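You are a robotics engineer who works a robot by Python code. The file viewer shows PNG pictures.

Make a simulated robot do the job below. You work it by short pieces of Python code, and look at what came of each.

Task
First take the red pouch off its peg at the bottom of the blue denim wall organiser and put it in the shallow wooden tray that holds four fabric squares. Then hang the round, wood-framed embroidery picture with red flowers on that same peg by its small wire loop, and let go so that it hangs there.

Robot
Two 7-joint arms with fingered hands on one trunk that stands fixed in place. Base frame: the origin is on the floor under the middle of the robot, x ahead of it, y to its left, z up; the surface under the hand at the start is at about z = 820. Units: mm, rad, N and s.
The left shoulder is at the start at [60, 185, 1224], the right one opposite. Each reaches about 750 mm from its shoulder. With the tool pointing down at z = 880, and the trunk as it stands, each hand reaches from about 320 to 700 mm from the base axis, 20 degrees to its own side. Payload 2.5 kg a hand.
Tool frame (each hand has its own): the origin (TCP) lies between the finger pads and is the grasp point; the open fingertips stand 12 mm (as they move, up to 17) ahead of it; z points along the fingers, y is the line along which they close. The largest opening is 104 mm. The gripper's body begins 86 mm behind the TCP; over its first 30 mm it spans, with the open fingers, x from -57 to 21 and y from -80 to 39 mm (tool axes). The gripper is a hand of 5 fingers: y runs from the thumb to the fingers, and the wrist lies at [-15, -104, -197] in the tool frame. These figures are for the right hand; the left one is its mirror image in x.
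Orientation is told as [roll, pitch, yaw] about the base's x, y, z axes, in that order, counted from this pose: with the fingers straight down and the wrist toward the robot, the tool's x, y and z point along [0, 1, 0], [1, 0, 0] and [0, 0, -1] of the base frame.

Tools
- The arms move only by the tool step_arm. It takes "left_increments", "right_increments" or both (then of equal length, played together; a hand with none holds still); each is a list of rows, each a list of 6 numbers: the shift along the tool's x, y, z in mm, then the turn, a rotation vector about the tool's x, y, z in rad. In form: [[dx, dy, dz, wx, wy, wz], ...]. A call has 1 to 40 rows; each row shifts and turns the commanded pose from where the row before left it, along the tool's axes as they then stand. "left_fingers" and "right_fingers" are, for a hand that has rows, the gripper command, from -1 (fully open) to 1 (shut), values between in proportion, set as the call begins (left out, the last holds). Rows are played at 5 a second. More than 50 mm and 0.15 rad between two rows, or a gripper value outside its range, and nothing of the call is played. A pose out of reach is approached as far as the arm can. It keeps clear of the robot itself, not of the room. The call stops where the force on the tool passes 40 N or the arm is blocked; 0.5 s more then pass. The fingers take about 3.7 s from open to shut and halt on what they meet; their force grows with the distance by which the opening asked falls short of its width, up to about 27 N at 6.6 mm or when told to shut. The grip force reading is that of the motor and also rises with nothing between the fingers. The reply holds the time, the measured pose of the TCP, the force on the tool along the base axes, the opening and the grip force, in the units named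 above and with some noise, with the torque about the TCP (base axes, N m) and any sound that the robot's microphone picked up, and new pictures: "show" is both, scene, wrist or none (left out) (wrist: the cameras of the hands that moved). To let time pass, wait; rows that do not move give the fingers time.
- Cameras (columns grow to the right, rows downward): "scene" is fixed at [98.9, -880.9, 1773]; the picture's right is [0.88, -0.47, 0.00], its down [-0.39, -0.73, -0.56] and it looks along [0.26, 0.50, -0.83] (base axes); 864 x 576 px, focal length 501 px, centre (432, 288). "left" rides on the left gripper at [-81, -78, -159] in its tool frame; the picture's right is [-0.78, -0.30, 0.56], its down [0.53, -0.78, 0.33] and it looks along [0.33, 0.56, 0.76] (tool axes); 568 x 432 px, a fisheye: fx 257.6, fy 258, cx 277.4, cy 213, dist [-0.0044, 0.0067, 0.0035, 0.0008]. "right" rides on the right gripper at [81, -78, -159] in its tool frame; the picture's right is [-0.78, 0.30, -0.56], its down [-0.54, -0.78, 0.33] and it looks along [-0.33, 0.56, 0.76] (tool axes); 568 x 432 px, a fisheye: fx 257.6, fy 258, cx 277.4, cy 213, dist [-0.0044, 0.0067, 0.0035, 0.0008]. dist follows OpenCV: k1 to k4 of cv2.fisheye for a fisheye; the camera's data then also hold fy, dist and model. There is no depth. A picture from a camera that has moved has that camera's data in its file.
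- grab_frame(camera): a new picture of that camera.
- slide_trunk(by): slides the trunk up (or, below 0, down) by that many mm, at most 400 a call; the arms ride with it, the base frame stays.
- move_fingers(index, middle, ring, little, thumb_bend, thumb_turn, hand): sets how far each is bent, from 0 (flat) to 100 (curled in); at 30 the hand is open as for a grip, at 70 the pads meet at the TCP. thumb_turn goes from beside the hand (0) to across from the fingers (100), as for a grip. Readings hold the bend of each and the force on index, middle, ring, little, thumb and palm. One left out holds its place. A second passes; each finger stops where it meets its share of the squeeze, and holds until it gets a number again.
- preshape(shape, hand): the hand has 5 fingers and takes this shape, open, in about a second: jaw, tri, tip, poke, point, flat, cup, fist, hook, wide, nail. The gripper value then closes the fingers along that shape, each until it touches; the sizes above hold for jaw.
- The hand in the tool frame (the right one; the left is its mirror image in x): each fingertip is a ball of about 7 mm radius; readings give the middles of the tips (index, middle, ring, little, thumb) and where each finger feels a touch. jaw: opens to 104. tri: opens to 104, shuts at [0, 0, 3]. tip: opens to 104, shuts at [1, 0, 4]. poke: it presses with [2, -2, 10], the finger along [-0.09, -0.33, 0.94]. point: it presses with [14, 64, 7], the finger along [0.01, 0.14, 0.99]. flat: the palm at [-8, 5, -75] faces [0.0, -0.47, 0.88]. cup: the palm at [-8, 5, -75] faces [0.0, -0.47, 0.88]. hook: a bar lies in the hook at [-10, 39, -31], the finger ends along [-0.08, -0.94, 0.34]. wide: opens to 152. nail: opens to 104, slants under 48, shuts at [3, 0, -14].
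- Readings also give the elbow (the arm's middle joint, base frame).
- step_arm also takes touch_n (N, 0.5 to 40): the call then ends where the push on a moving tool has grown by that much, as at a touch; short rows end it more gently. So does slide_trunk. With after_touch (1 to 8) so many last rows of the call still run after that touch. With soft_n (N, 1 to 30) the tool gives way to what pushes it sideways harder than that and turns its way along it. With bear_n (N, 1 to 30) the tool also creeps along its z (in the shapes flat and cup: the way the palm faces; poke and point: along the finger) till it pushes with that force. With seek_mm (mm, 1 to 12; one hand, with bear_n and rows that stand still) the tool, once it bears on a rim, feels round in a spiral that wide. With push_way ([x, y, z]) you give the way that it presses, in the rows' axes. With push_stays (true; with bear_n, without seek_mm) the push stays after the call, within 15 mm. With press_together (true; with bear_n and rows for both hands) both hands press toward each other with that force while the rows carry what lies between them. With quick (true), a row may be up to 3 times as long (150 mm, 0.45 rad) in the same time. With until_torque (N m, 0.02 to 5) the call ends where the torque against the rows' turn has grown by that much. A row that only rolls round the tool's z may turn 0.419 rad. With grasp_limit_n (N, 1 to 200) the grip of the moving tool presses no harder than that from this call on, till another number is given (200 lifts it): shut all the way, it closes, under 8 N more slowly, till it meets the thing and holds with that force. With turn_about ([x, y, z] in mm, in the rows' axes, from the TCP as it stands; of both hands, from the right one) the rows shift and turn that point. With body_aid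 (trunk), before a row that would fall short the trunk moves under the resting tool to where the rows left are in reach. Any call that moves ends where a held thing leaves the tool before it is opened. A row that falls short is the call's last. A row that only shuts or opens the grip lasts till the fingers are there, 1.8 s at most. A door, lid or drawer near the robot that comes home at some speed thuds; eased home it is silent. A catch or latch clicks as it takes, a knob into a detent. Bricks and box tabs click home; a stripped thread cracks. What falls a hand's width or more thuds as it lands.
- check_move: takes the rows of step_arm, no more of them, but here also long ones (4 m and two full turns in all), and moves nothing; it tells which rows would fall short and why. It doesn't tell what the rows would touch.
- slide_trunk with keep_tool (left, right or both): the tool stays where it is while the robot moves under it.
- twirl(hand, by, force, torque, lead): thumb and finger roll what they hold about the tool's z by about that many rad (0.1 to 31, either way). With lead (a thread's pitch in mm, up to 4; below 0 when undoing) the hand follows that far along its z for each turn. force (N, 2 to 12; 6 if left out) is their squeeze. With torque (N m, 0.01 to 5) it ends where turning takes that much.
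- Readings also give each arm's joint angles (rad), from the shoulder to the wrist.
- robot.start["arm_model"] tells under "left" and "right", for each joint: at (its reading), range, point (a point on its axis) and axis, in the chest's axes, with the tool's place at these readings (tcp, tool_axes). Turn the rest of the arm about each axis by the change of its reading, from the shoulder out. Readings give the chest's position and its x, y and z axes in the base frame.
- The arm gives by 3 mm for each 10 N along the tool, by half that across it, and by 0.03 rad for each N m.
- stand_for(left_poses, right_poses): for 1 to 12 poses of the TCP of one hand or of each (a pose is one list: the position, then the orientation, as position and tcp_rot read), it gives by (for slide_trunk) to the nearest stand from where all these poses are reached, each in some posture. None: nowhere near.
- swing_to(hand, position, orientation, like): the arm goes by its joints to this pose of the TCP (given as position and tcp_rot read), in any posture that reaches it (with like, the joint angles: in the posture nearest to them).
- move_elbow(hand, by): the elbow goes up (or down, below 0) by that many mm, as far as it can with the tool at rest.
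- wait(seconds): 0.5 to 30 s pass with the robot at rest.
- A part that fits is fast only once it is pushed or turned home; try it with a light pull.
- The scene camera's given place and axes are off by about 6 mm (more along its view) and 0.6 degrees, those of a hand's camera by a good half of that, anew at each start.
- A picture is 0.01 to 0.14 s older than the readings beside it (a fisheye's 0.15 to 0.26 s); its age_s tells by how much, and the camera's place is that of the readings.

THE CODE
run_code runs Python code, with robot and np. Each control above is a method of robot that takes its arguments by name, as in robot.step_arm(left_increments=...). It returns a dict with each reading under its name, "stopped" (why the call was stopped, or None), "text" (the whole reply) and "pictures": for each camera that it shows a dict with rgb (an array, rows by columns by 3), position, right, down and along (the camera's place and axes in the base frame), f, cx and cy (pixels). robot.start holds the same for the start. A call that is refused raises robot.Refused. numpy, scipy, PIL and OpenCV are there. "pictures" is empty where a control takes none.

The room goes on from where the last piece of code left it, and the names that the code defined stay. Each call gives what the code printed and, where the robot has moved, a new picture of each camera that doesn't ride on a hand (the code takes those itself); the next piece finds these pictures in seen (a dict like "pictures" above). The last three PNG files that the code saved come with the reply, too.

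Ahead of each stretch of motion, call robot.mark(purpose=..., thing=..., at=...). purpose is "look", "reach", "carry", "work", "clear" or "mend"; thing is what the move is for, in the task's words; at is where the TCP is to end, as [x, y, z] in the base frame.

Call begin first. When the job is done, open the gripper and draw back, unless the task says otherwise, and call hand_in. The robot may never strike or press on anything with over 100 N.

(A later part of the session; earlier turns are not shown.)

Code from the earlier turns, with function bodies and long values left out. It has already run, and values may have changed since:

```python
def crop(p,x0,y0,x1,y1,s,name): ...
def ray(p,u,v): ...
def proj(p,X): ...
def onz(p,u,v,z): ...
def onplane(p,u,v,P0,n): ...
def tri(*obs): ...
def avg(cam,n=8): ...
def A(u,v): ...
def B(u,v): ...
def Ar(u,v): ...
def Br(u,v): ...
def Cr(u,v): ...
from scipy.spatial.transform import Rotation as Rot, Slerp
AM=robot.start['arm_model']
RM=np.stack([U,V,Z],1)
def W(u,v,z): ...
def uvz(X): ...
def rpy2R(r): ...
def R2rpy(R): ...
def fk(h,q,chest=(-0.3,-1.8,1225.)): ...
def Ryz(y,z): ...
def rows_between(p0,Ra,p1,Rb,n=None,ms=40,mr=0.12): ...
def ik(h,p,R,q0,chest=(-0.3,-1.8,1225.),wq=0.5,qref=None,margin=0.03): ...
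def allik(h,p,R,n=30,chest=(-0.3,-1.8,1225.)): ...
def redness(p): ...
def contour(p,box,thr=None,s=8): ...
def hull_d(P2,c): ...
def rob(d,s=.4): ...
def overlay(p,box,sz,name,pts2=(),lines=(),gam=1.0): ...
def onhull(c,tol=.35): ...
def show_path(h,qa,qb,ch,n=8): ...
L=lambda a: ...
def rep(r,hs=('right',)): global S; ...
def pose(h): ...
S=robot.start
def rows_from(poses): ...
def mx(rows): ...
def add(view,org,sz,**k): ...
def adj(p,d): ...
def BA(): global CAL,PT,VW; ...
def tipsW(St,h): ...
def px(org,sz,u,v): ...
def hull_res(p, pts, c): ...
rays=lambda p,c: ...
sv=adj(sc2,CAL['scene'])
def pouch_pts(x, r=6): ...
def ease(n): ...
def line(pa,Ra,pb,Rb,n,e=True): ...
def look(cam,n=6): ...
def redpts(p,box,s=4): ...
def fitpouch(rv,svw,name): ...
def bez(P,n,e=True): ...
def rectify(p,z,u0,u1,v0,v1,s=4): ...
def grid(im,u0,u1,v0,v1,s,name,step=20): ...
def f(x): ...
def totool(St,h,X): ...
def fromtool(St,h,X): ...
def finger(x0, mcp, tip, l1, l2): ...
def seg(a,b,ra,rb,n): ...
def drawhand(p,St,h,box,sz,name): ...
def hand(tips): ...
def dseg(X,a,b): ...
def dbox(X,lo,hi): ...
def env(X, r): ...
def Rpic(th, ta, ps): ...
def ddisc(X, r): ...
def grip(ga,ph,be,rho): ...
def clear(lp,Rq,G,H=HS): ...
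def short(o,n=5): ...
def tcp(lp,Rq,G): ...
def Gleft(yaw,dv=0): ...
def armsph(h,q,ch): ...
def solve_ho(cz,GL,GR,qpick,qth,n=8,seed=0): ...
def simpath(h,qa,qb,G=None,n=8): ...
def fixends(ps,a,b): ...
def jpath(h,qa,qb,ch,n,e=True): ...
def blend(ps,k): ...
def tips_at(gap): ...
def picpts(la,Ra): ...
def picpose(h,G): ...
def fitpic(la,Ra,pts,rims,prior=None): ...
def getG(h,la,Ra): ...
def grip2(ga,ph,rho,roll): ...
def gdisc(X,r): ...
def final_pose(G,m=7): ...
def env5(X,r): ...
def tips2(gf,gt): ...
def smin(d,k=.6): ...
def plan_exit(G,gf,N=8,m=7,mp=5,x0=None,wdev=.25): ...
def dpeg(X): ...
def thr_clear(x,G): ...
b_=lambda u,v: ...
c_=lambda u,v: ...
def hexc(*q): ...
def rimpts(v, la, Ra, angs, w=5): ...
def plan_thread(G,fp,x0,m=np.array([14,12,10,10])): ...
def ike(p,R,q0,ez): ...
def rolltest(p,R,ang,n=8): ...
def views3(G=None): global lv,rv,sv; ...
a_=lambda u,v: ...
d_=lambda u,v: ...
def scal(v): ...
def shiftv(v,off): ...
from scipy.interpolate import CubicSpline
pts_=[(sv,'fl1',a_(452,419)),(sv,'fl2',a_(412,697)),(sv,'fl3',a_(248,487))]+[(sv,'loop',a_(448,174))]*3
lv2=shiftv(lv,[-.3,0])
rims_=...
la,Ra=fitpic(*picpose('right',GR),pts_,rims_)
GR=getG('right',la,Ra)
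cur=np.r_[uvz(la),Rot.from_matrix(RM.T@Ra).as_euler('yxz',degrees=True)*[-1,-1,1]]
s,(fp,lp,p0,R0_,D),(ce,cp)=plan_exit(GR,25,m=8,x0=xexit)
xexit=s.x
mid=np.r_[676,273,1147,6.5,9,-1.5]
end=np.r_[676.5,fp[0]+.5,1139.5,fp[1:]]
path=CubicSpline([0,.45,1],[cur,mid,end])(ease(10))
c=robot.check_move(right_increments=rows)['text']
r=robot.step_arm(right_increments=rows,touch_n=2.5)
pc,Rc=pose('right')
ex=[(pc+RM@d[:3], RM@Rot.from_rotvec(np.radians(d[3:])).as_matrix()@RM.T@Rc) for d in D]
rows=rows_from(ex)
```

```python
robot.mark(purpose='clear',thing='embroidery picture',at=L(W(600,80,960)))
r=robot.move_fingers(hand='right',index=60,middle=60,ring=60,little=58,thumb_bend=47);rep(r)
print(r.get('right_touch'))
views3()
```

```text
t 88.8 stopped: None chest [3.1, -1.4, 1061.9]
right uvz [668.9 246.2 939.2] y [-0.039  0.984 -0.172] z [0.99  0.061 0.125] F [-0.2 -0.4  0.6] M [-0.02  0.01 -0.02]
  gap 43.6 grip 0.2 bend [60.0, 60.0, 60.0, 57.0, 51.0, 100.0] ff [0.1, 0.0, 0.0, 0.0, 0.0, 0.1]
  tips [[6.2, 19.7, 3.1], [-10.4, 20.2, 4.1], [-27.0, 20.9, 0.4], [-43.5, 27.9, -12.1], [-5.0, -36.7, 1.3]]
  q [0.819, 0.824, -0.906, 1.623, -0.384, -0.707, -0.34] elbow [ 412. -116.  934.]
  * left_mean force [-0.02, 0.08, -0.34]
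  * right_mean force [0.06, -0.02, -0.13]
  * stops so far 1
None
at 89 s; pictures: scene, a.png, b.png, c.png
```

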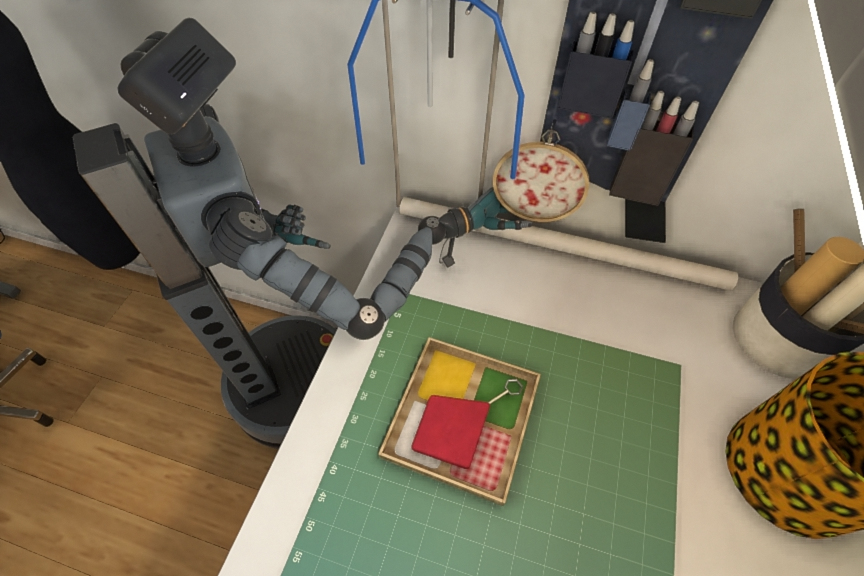

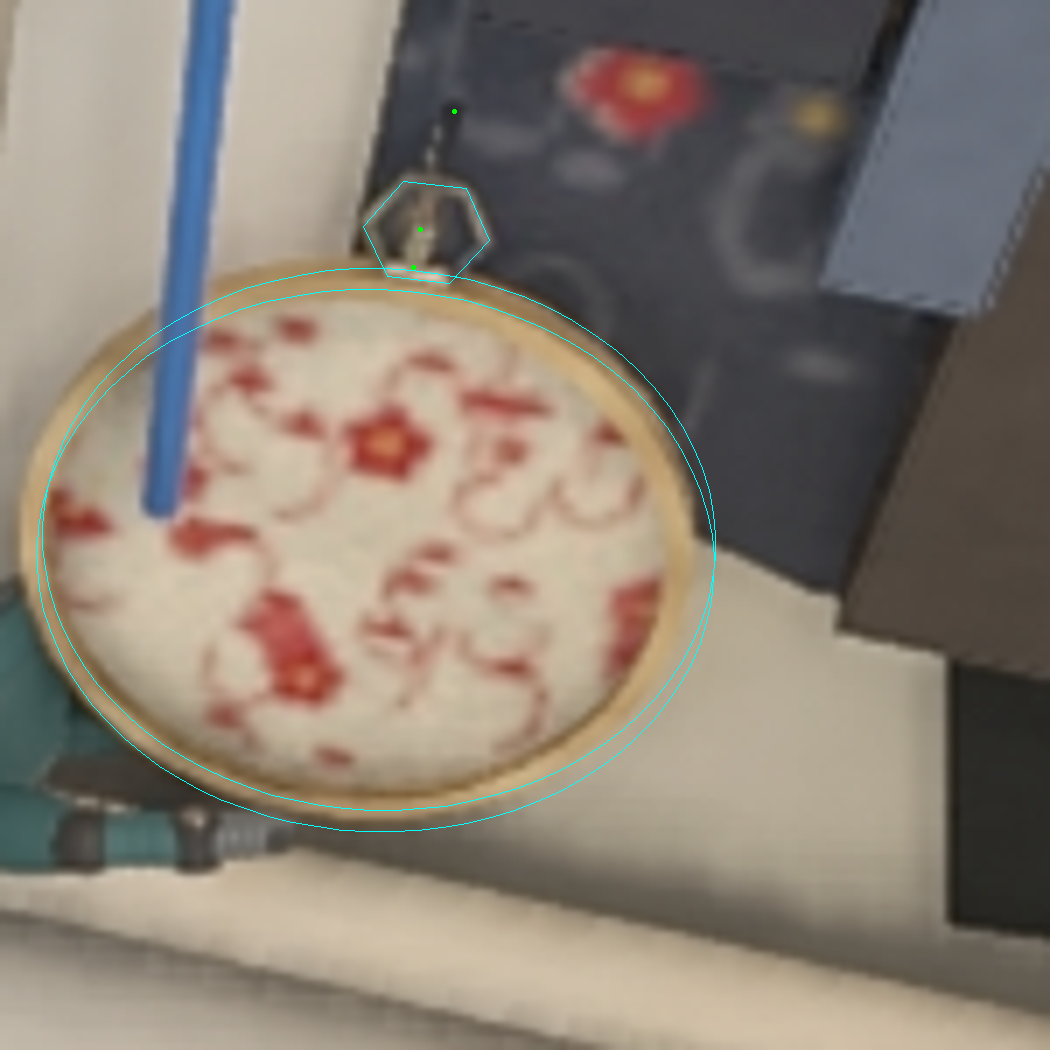

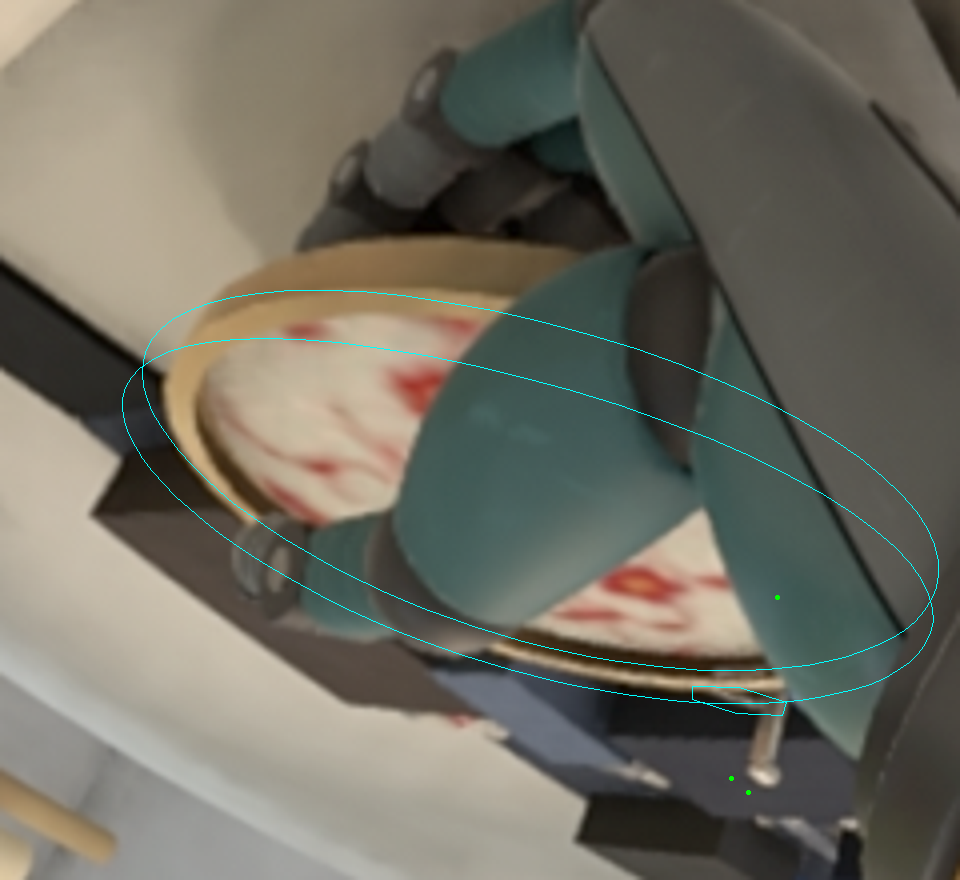

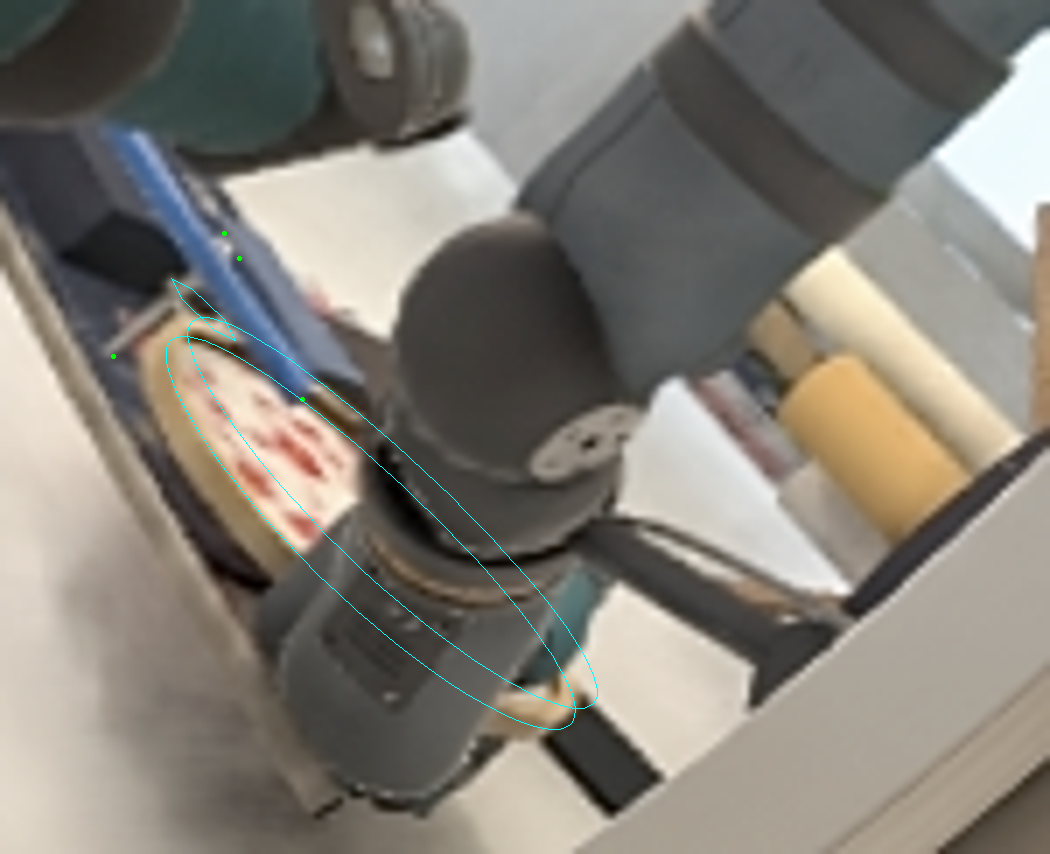

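```python
pc,Rc=pose('right')
D3=np.r_[D,[[-9,-32,-43.5,-30,0,9.5],[-12,-44,-43.5,-30,0,9.5],[-15,-58,-43,-30,0,9.5],[-18,-72,-41,-30,0,9.5]]]
ex=[(pc+RM@d[:3], RM@Rot.from_rotvec(np.radians(d[3:])).as_matrix()@RM.T@Rc) for d in D3]
Hh=hand(np.array(S['right_fingertips']))
lpn=np.array([676,267,1138.5])
ch=np.array(S['chest position']);q=np.array(S['right_joint angles'])
for p,R in ex:
    X=(Hh[:,:3]@R.T+p)@RM
    e=env5(X,Hh[:,3]);d=ddisc(X-lpn,Hh[:,3])
    q=ike(p,R,q,935)
    print(uvz(p).round(),'env',e.min().round(1),X[e.argmin()].round(),'pic',d.min().round(1),X[d.argmin()].round(),'q',q.round(2))
print(AM['right']['range'])
rows=rows_from(ex);print(mx(rows));print(robot.check_move(right_increments=rows)['text'])
```

```text
[669. 246. 939.] env 7.7 [515. 137. 849.] pic -11.4 [671. 268. 946.] q [ 0.8   0.82 -0.88  1.63 -0.39 -0.7  -0.35]
[671. 254. 929.] env 10.2 [626. 297. 940.] pic -3.3 [671. 276. 934.] q [ 0.79  0.83 -0.84  1.6  -0.22 -0.59 -0.58]
[672. 259. 920.] env 6.8 [625. 300. 927.] pic 2.5 [671. 282. 923.] q [ 0.78  0.83 -0.81  1.57 -0.   -0.54 -0.86]
[671. 257. 914.] env 9.1 [632. 299. 936.] pic 4.4 [669. 280. 915.] q [ 0.78  0.83 -0.77  1.58  0.18 -0.58 -1.09]
[670. 252. 910.] env 8.8 [629. 274. 878.] pic 3.9 [661. 283. 921.] q [ 0.78  0.83 -0.74  1.59  0.31 -0.65 -1.27]
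[669. 247. 905.] env 5.1 [628. 265. 872.] pic 4.4 [660. 278. 914.] q [ 0.77  0.83 -0.71  1.61  0.39 -0.72 -1.39]
[667. 240. 901.] env 4.8 [626. 257. 867.] pic 8.9 [641. 283. 917.] q [ 0.76  0.84 -0.7   1.63  0.4  -0.75 -1.44]
[665. 232. 898.] env 8.2 [624. 249. 863.] pic 9.0 [639. 276. 913.] q [ 0.73  0.87 -0.7   1.66  0.37 -0.75 -1.41]
[662. 224. 896.] env 13.1 [623. 241. 861.] pic 11.2 [637. 268. 912.] q [ 0.7   0.89 -0.7   1.69  0.32 -0.73 -1.36]
[660. 214. 896.] env 19.3 [619. 244. 875.] pic 12.8 [634. 258. 911.] q [ 0.66  0.92 -0.68  1.73  0.32 -0.73 -1.35]
[657. 202. 896.] env 28.4 [616. 232. 875.] pic 18.6 [631. 246. 911.] q [ 0.61  0.95 -0.63  1.77  0.32 -0.73 -1.35]
[654. 188. 896.] env 30.0 [615. 206. 861.] pic 29.2 [628. 232. 911.] q [ 0.54  0.98 -0.57  1.82  0.34 -0.73 -1.36]
[651. 174. 898.] env 32.0 [612. 192. 863.] pic 41.0 [625. 218. 913.] q [ 0.46  1.01 -0.49  1.86  0.36 -0.73 -1.38]
[[-1.15192, 2.96706], [-0.40143, 2.56563], [-2.56563, 2.56563], [0.03491, 2.51327], [-2.86234, 2.86234], [-2.00713, 2.00713], [-3.00197, 3.00197]]
(12, np.float64(14.5), np.float64(0.134))
every row is in reach
right fingertips at the last pose, as now bent (base frame): [[593.0, -329.0, 880.0], [599.0, -320.0, 893.0], [600.0, -308.0, 904.0], [597.0, -289.0, 912.0], [573.0, -360.0, 924.0]]
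at 89 s; pictures: scene
```

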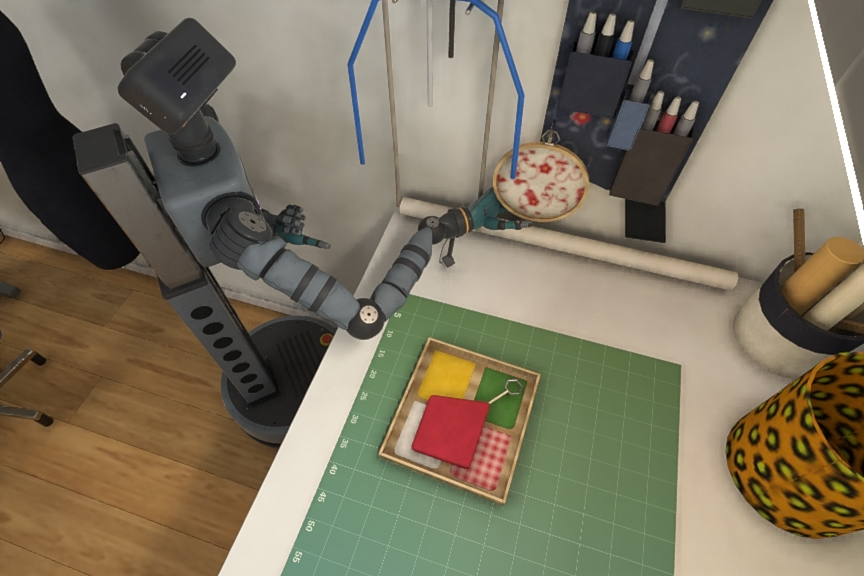

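```python
D3[5:8,2]+=1
ex=[(pc+RM@d[:3], RM@Rot.from_rotvec(np.radians(d[3:])).as_matrix()@RM.T@Rc) for d in D3]
rows=rows_from(ex)
r=robot.step_arm(right_increments=rows[:8],touch_n=3);rep(r)
print(r.get('right_touch'))
views3()
```

```text
t 92.8 stopped: None chest [3.0, -1.6, 1061.9]
right uvz [662.8 224.8 894.4] y [-0.196  0.748 -0.633] z [0.959 0.28  0.033] F [-0.4 -0.8  0.3] M [0.04 0.04 0.02]
  gap 43.7 grip 0.0 bend [60.0, 60.0, 60.0, 57.0, 51.0, 100.0] ff [0.0, 0.0, 0.1, 0.0, 0.0, 0.1]
  tips [[6.2, 19.7, 3.1], [-10.4, 20.2, 4.1], [-27.0, 20.9, 0.4], [-43.5, 27.9, -12.1], [-5.0, -36.7, 1.3]]
  q [1.136, 1.044, -1.333, 1.688, 0.225, -0.642, -0.904] elbow [ 430. -147. 1000.]
  * right joints allow a turn about the tool's z of [1.92, -3.142]
  * stops so far 1
None
at 93 s; pictures: scene, a.png, b.png, c.png
```

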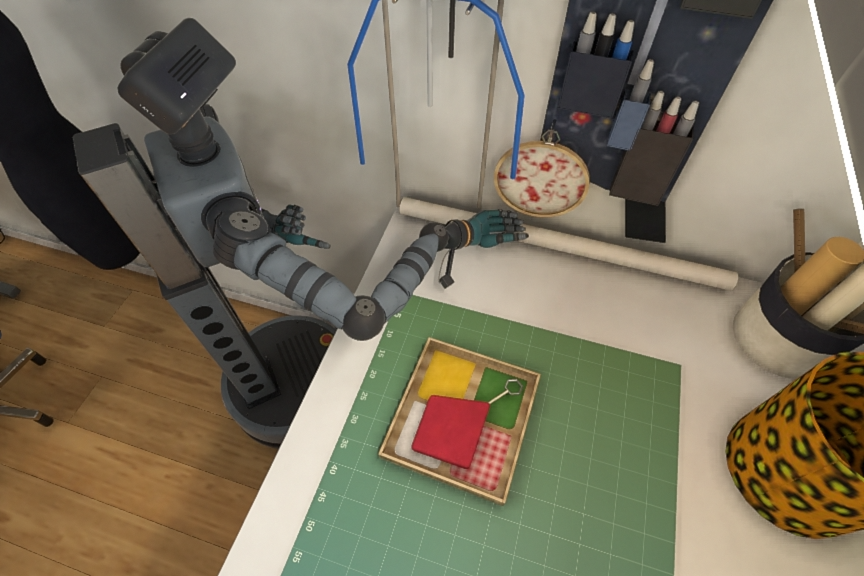

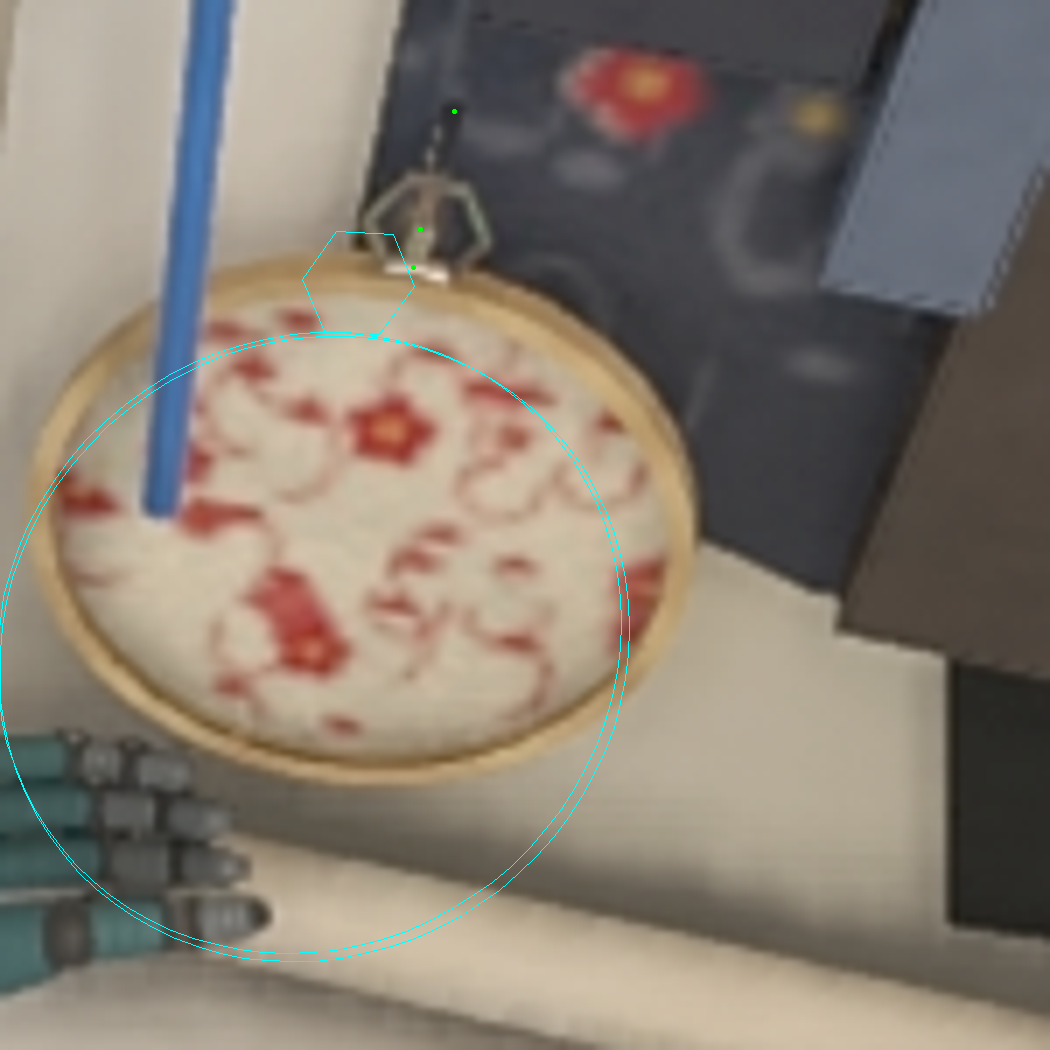

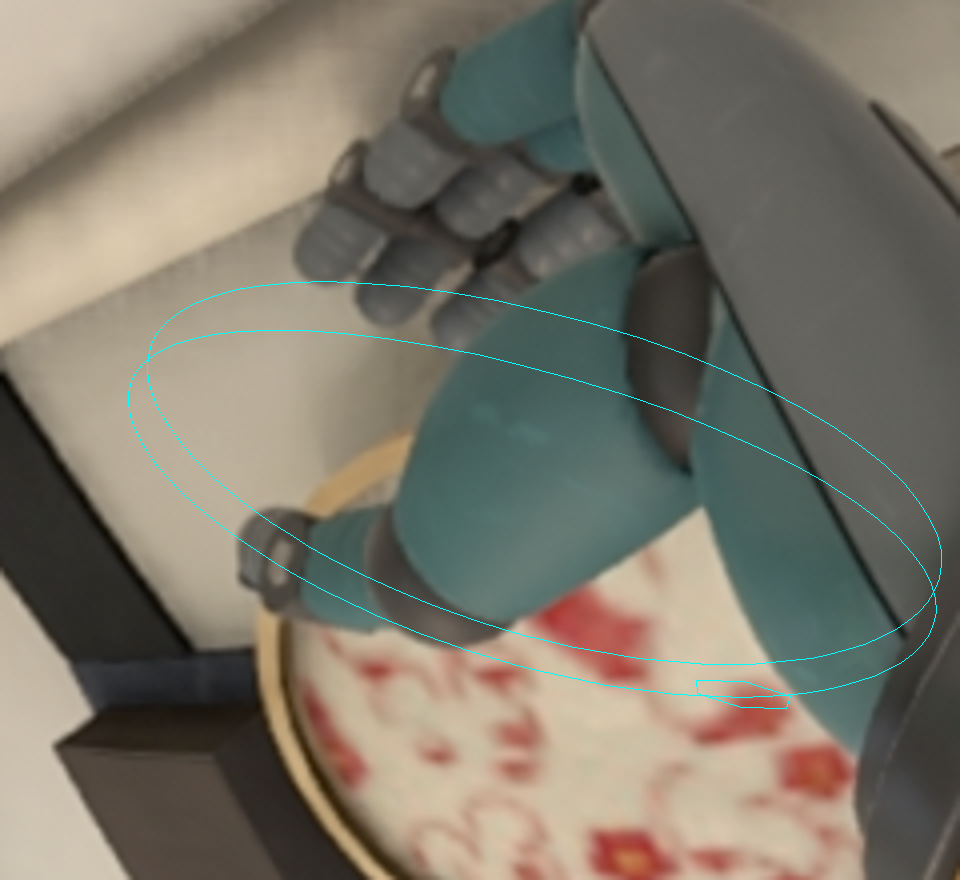

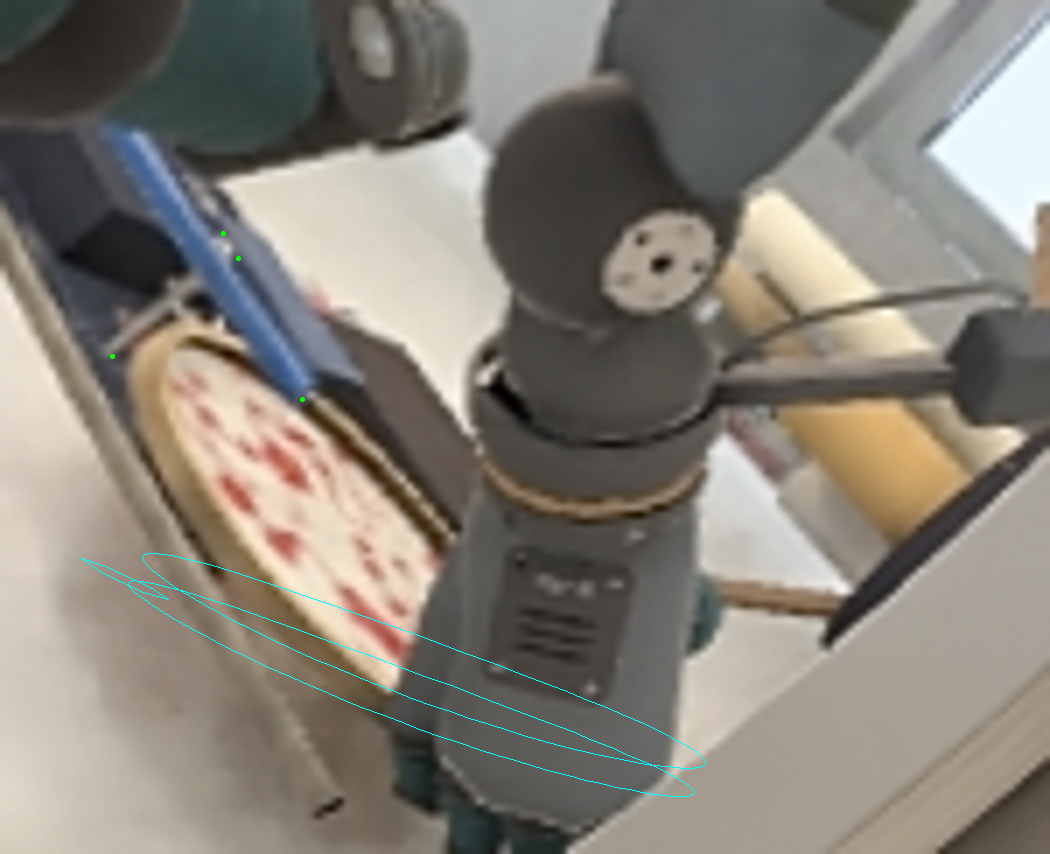

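```python
pc,Rc=pose('right')
P=bez([uvz(pc),[648,165,897],[625,110,925],[605,70,965]],60,e=False)
idx=[0,4,10,17,25,33,41,48,54,58,60]
path=[(RM@P[i],Rc) for i in idx]
ok=True
for k,(p,R) in enumerate(path):
    t=.2*k+.35
    Hh=hand(tips2(min(140,26+45*t),min(140,58+45*t)))
    X=(Hh[:,:3]@R.T+p)@RM
    e=env5(X,Hh[:,3]).min();d=ddisc(X-lpn,Hh[:,3]).min();print(uvz(p).round(),round(e,1),round(d,1))
    ok&=bool(e>5 and d>5)
rows=rows_from(path);print(mx(rows));cm=robot.check_move(right_increments=rows)['text'];print(cm)
if ok and 'every row is in reach' in cm:
    robot.mark(purpose='clear',thing='embroidery picture',at=L(path[-1][0]))
    r=robot.step_arm(right_increments=rows,right_fingers=-1);rep(r,('right','left'))
```

```text
[663. 225. 894.] 11.8 13.6
[660. 213. 895.] 18.0 16.7
[655. 195. 898.] 29.5 23.6
[649. 176. 902.] 32.9 36.1
[641. 154. 910.] 39.1 52.3
[633. 132. 919.] 47.5 69.0
[625. 113. 931.] 57.8 85.4
[617.  96. 942.] 68.2 99.0
[611.  83. 953.] 77.3 109.2
[607.  74. 961.] 83.0 114.9
[605.  70. 965.] 84.9 116.8
(10, np.float64(24.5), np.float64(0.0))
every row is in reach
right fingertips at the last pose, as now bent (base frame): [[486.0, -370.0, 949.0], [492.0, -361.0, 962.0], [493.0, -349.0, 974.0], [490.0, -330.0, 982.0], [466.0, -401.0, 994.0]]
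t 95.3 stopped: None chest [1.7, -2.4, 1061.3]
right uvz [604.   70.9 964.9] y [-0.198  0.748 -0.633] z [0.959 0.28  0.031] F [0.3 0.1 0.3] M [-0.01 -0.01 -0.01]
  gap 151.2 grip 0.0 bend [14.0, 16.0, 13.0, 1.0, 0.0, 100.0] ff [0.1, 0.0, 0.0, 0.1, 0.0, 0.1]
  tips [[6.2, 81.9, -14.0], [-11.7, 82.6, -12.9], [-27.2, 82.8, -17.5], [-44.9, 76.4, -34.5], [0.0, -84.2, -15.0]]
  q [1.082, 1.735, -1.234, 2.258, 0.408, -0.539, -0.902] elbow [ 352. -290. 1080.]
left uvz [217.1  61.1 914.9] y [-0.319 -0.367  0.874] z [ 0.942 -0.221  0.251] F [-0.7 -0.1 -0.5] M [-0.01  0.03  0.04]
  gap 85.4 grip 0.0 bend [37.0, 38.0, 38.0, 38.0, 38.0, 99.0] ff [0.0, 0.0, 0.0, 0.0, 0.1, 0.1]
  tips [[-5.8, 50.4, 4.4], [11.4, 48.7, 3.9], [27.6, 49.2, 0.2], [42.5, 48.3, -14.5], [0.4, -50.4, 2.8]]
  q [-0.276, 0.365, -0.862, 1.988, -0.391, 0.953, -0.04] elbow [-189.  190.  810.]
  * right joints allow a turn about the tool's z of [0.175, -1.745]
  * stops so far 1
at 95 s; pictures: scene
```

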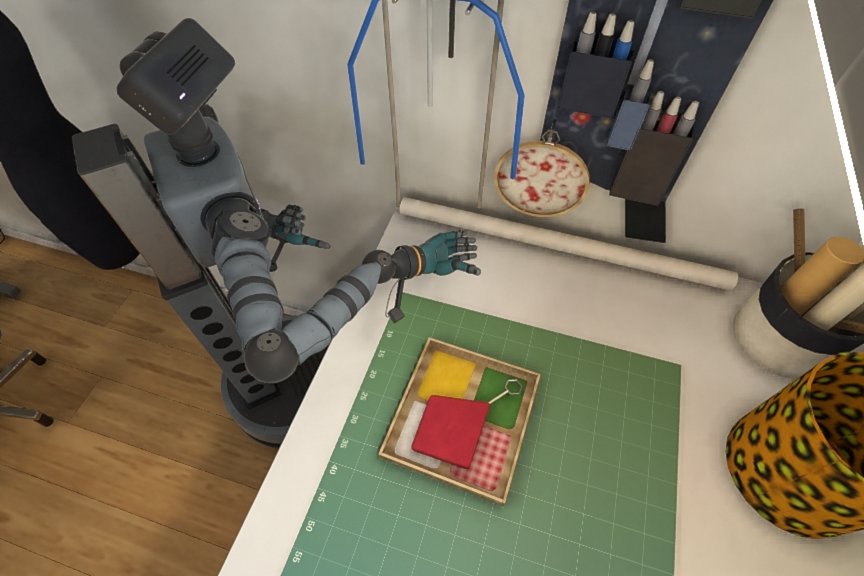

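```python
from PIL import Image
r=robot.wait(seconds=2)
sv=look('scene',4);rv=look('right',4)
a=np.array(robot.start['pictures']['scene']['rgb']).astype(float);b=np.array(sv['rgb']).astype(float)
d=np.clip(np.abs(a-b)*3,0,255)
Image.fromarray(np.vstack([a,d]).astype(np.uint8)).save('a.png')
Image.fromarray(np.array(rv['rgb']).astype(np.uint8)).resize((1420,1080),Image.LANCZOS).save('b.png')
Image.fromarray(b.astype(np.uint8)).crop((360,100,640,520)).resize((840,1260),Image.LANCZOS).save('c.png')
```

```text
at 97 s; pictures: scene, a.png, b.png, c.png
```

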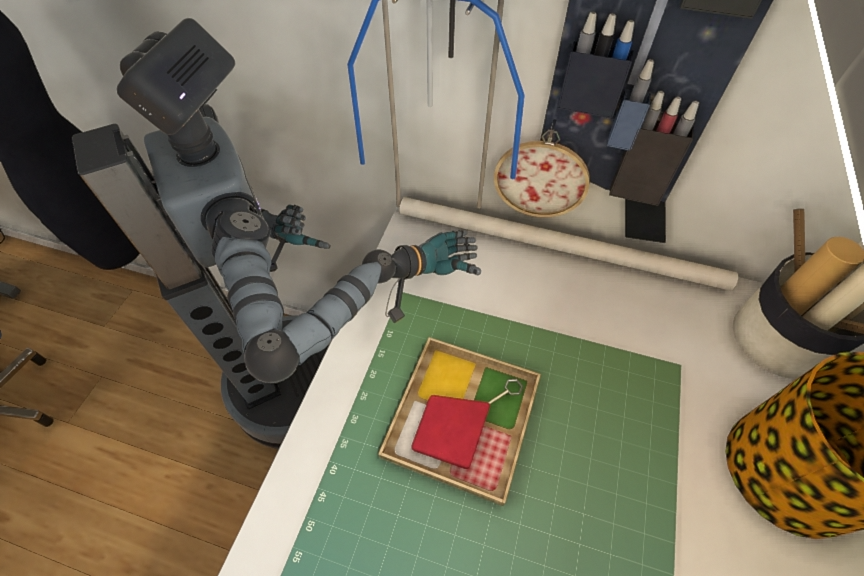

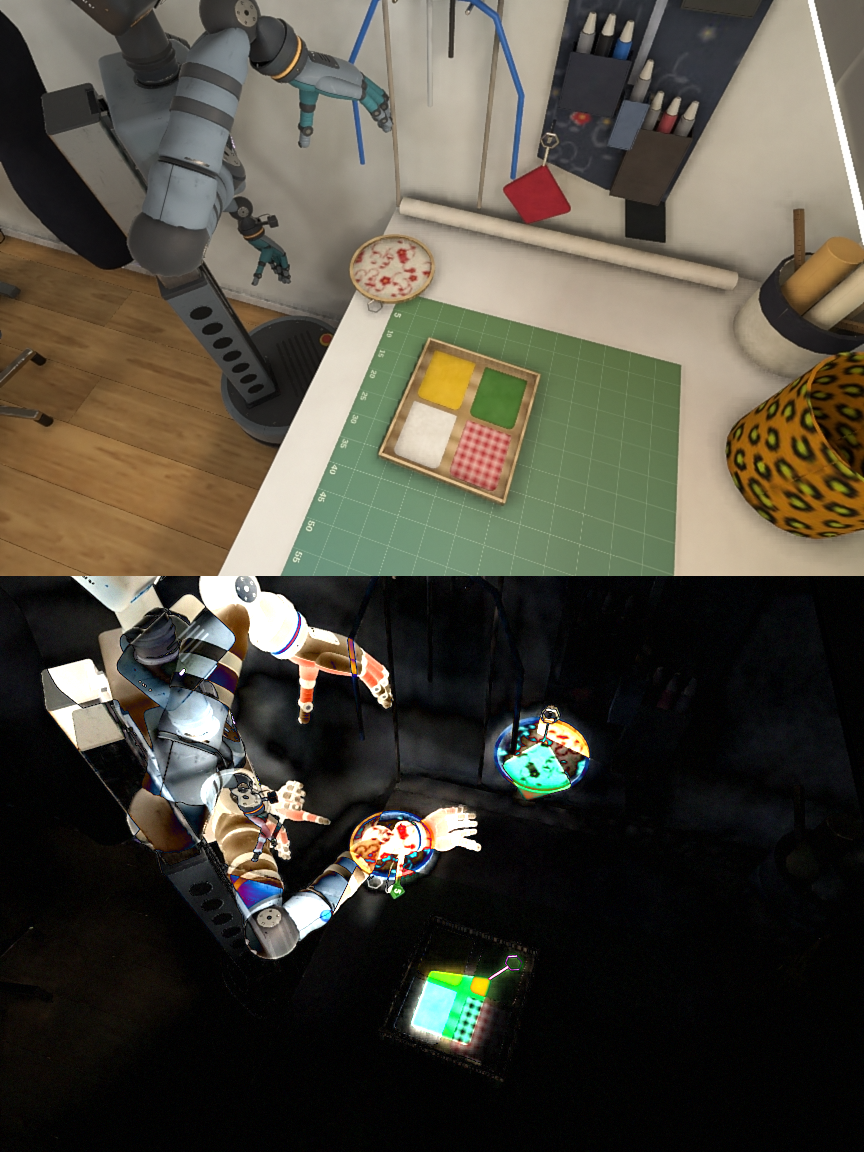

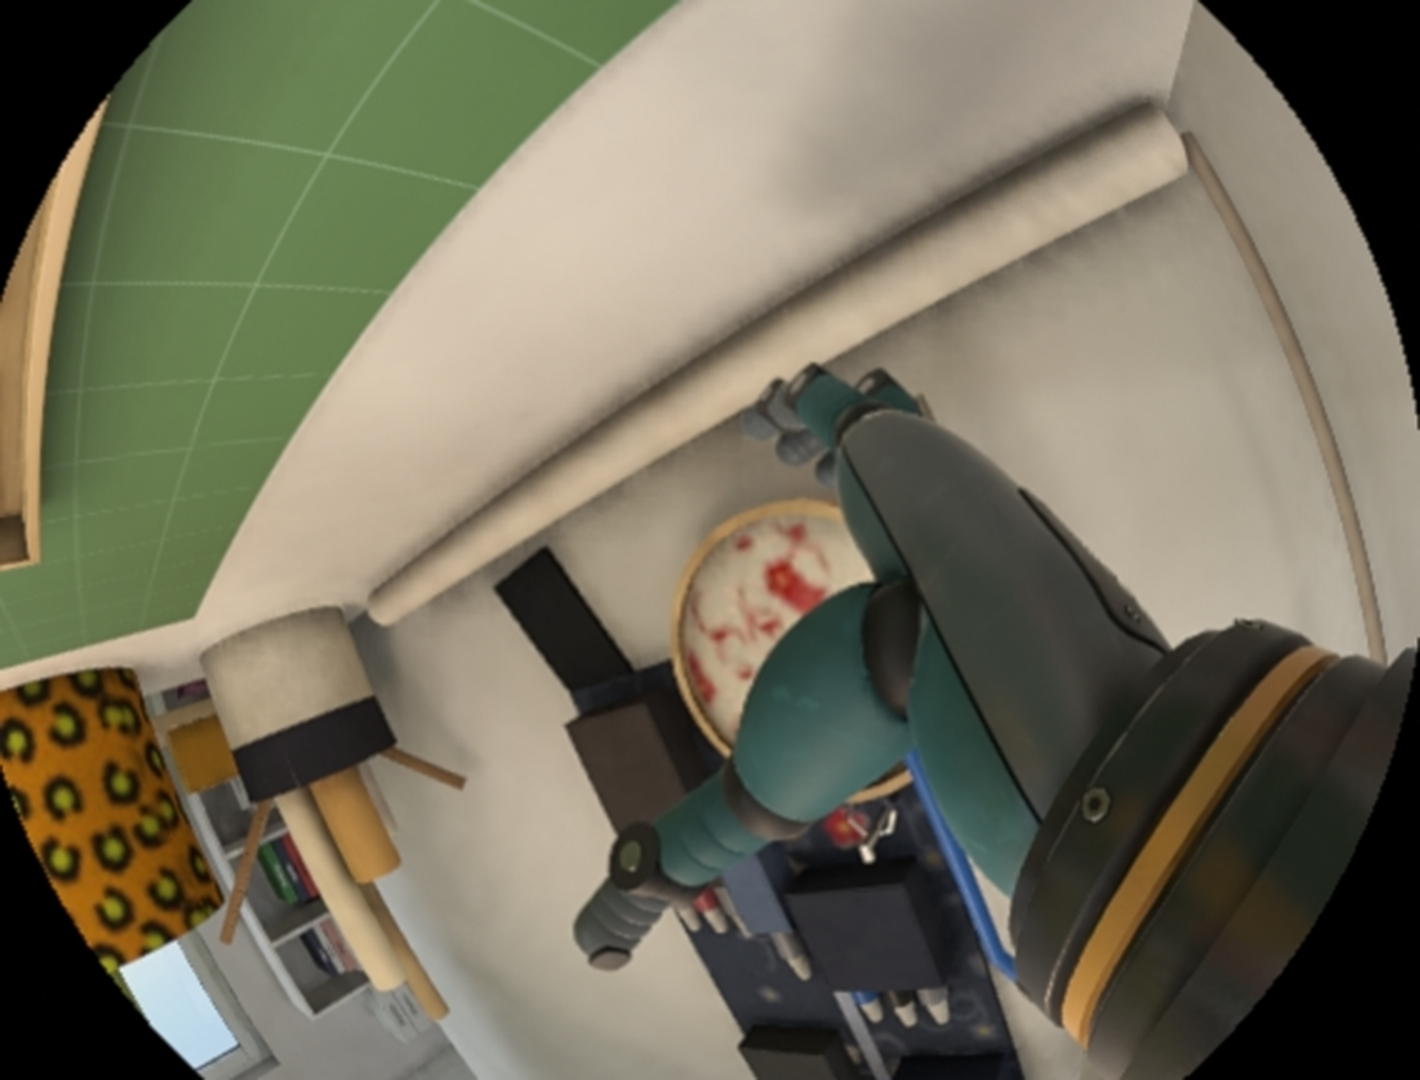

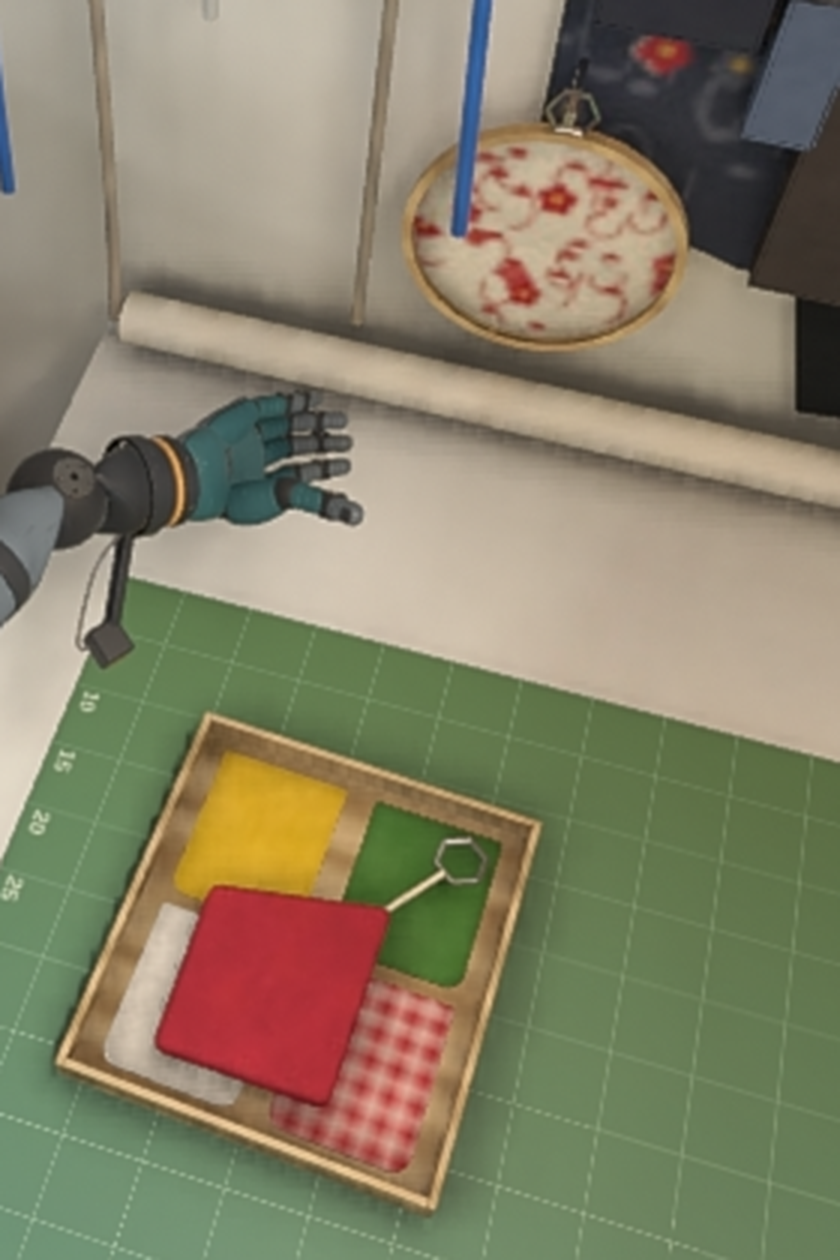

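Request:
hand_in()

```text
Handed in.
```

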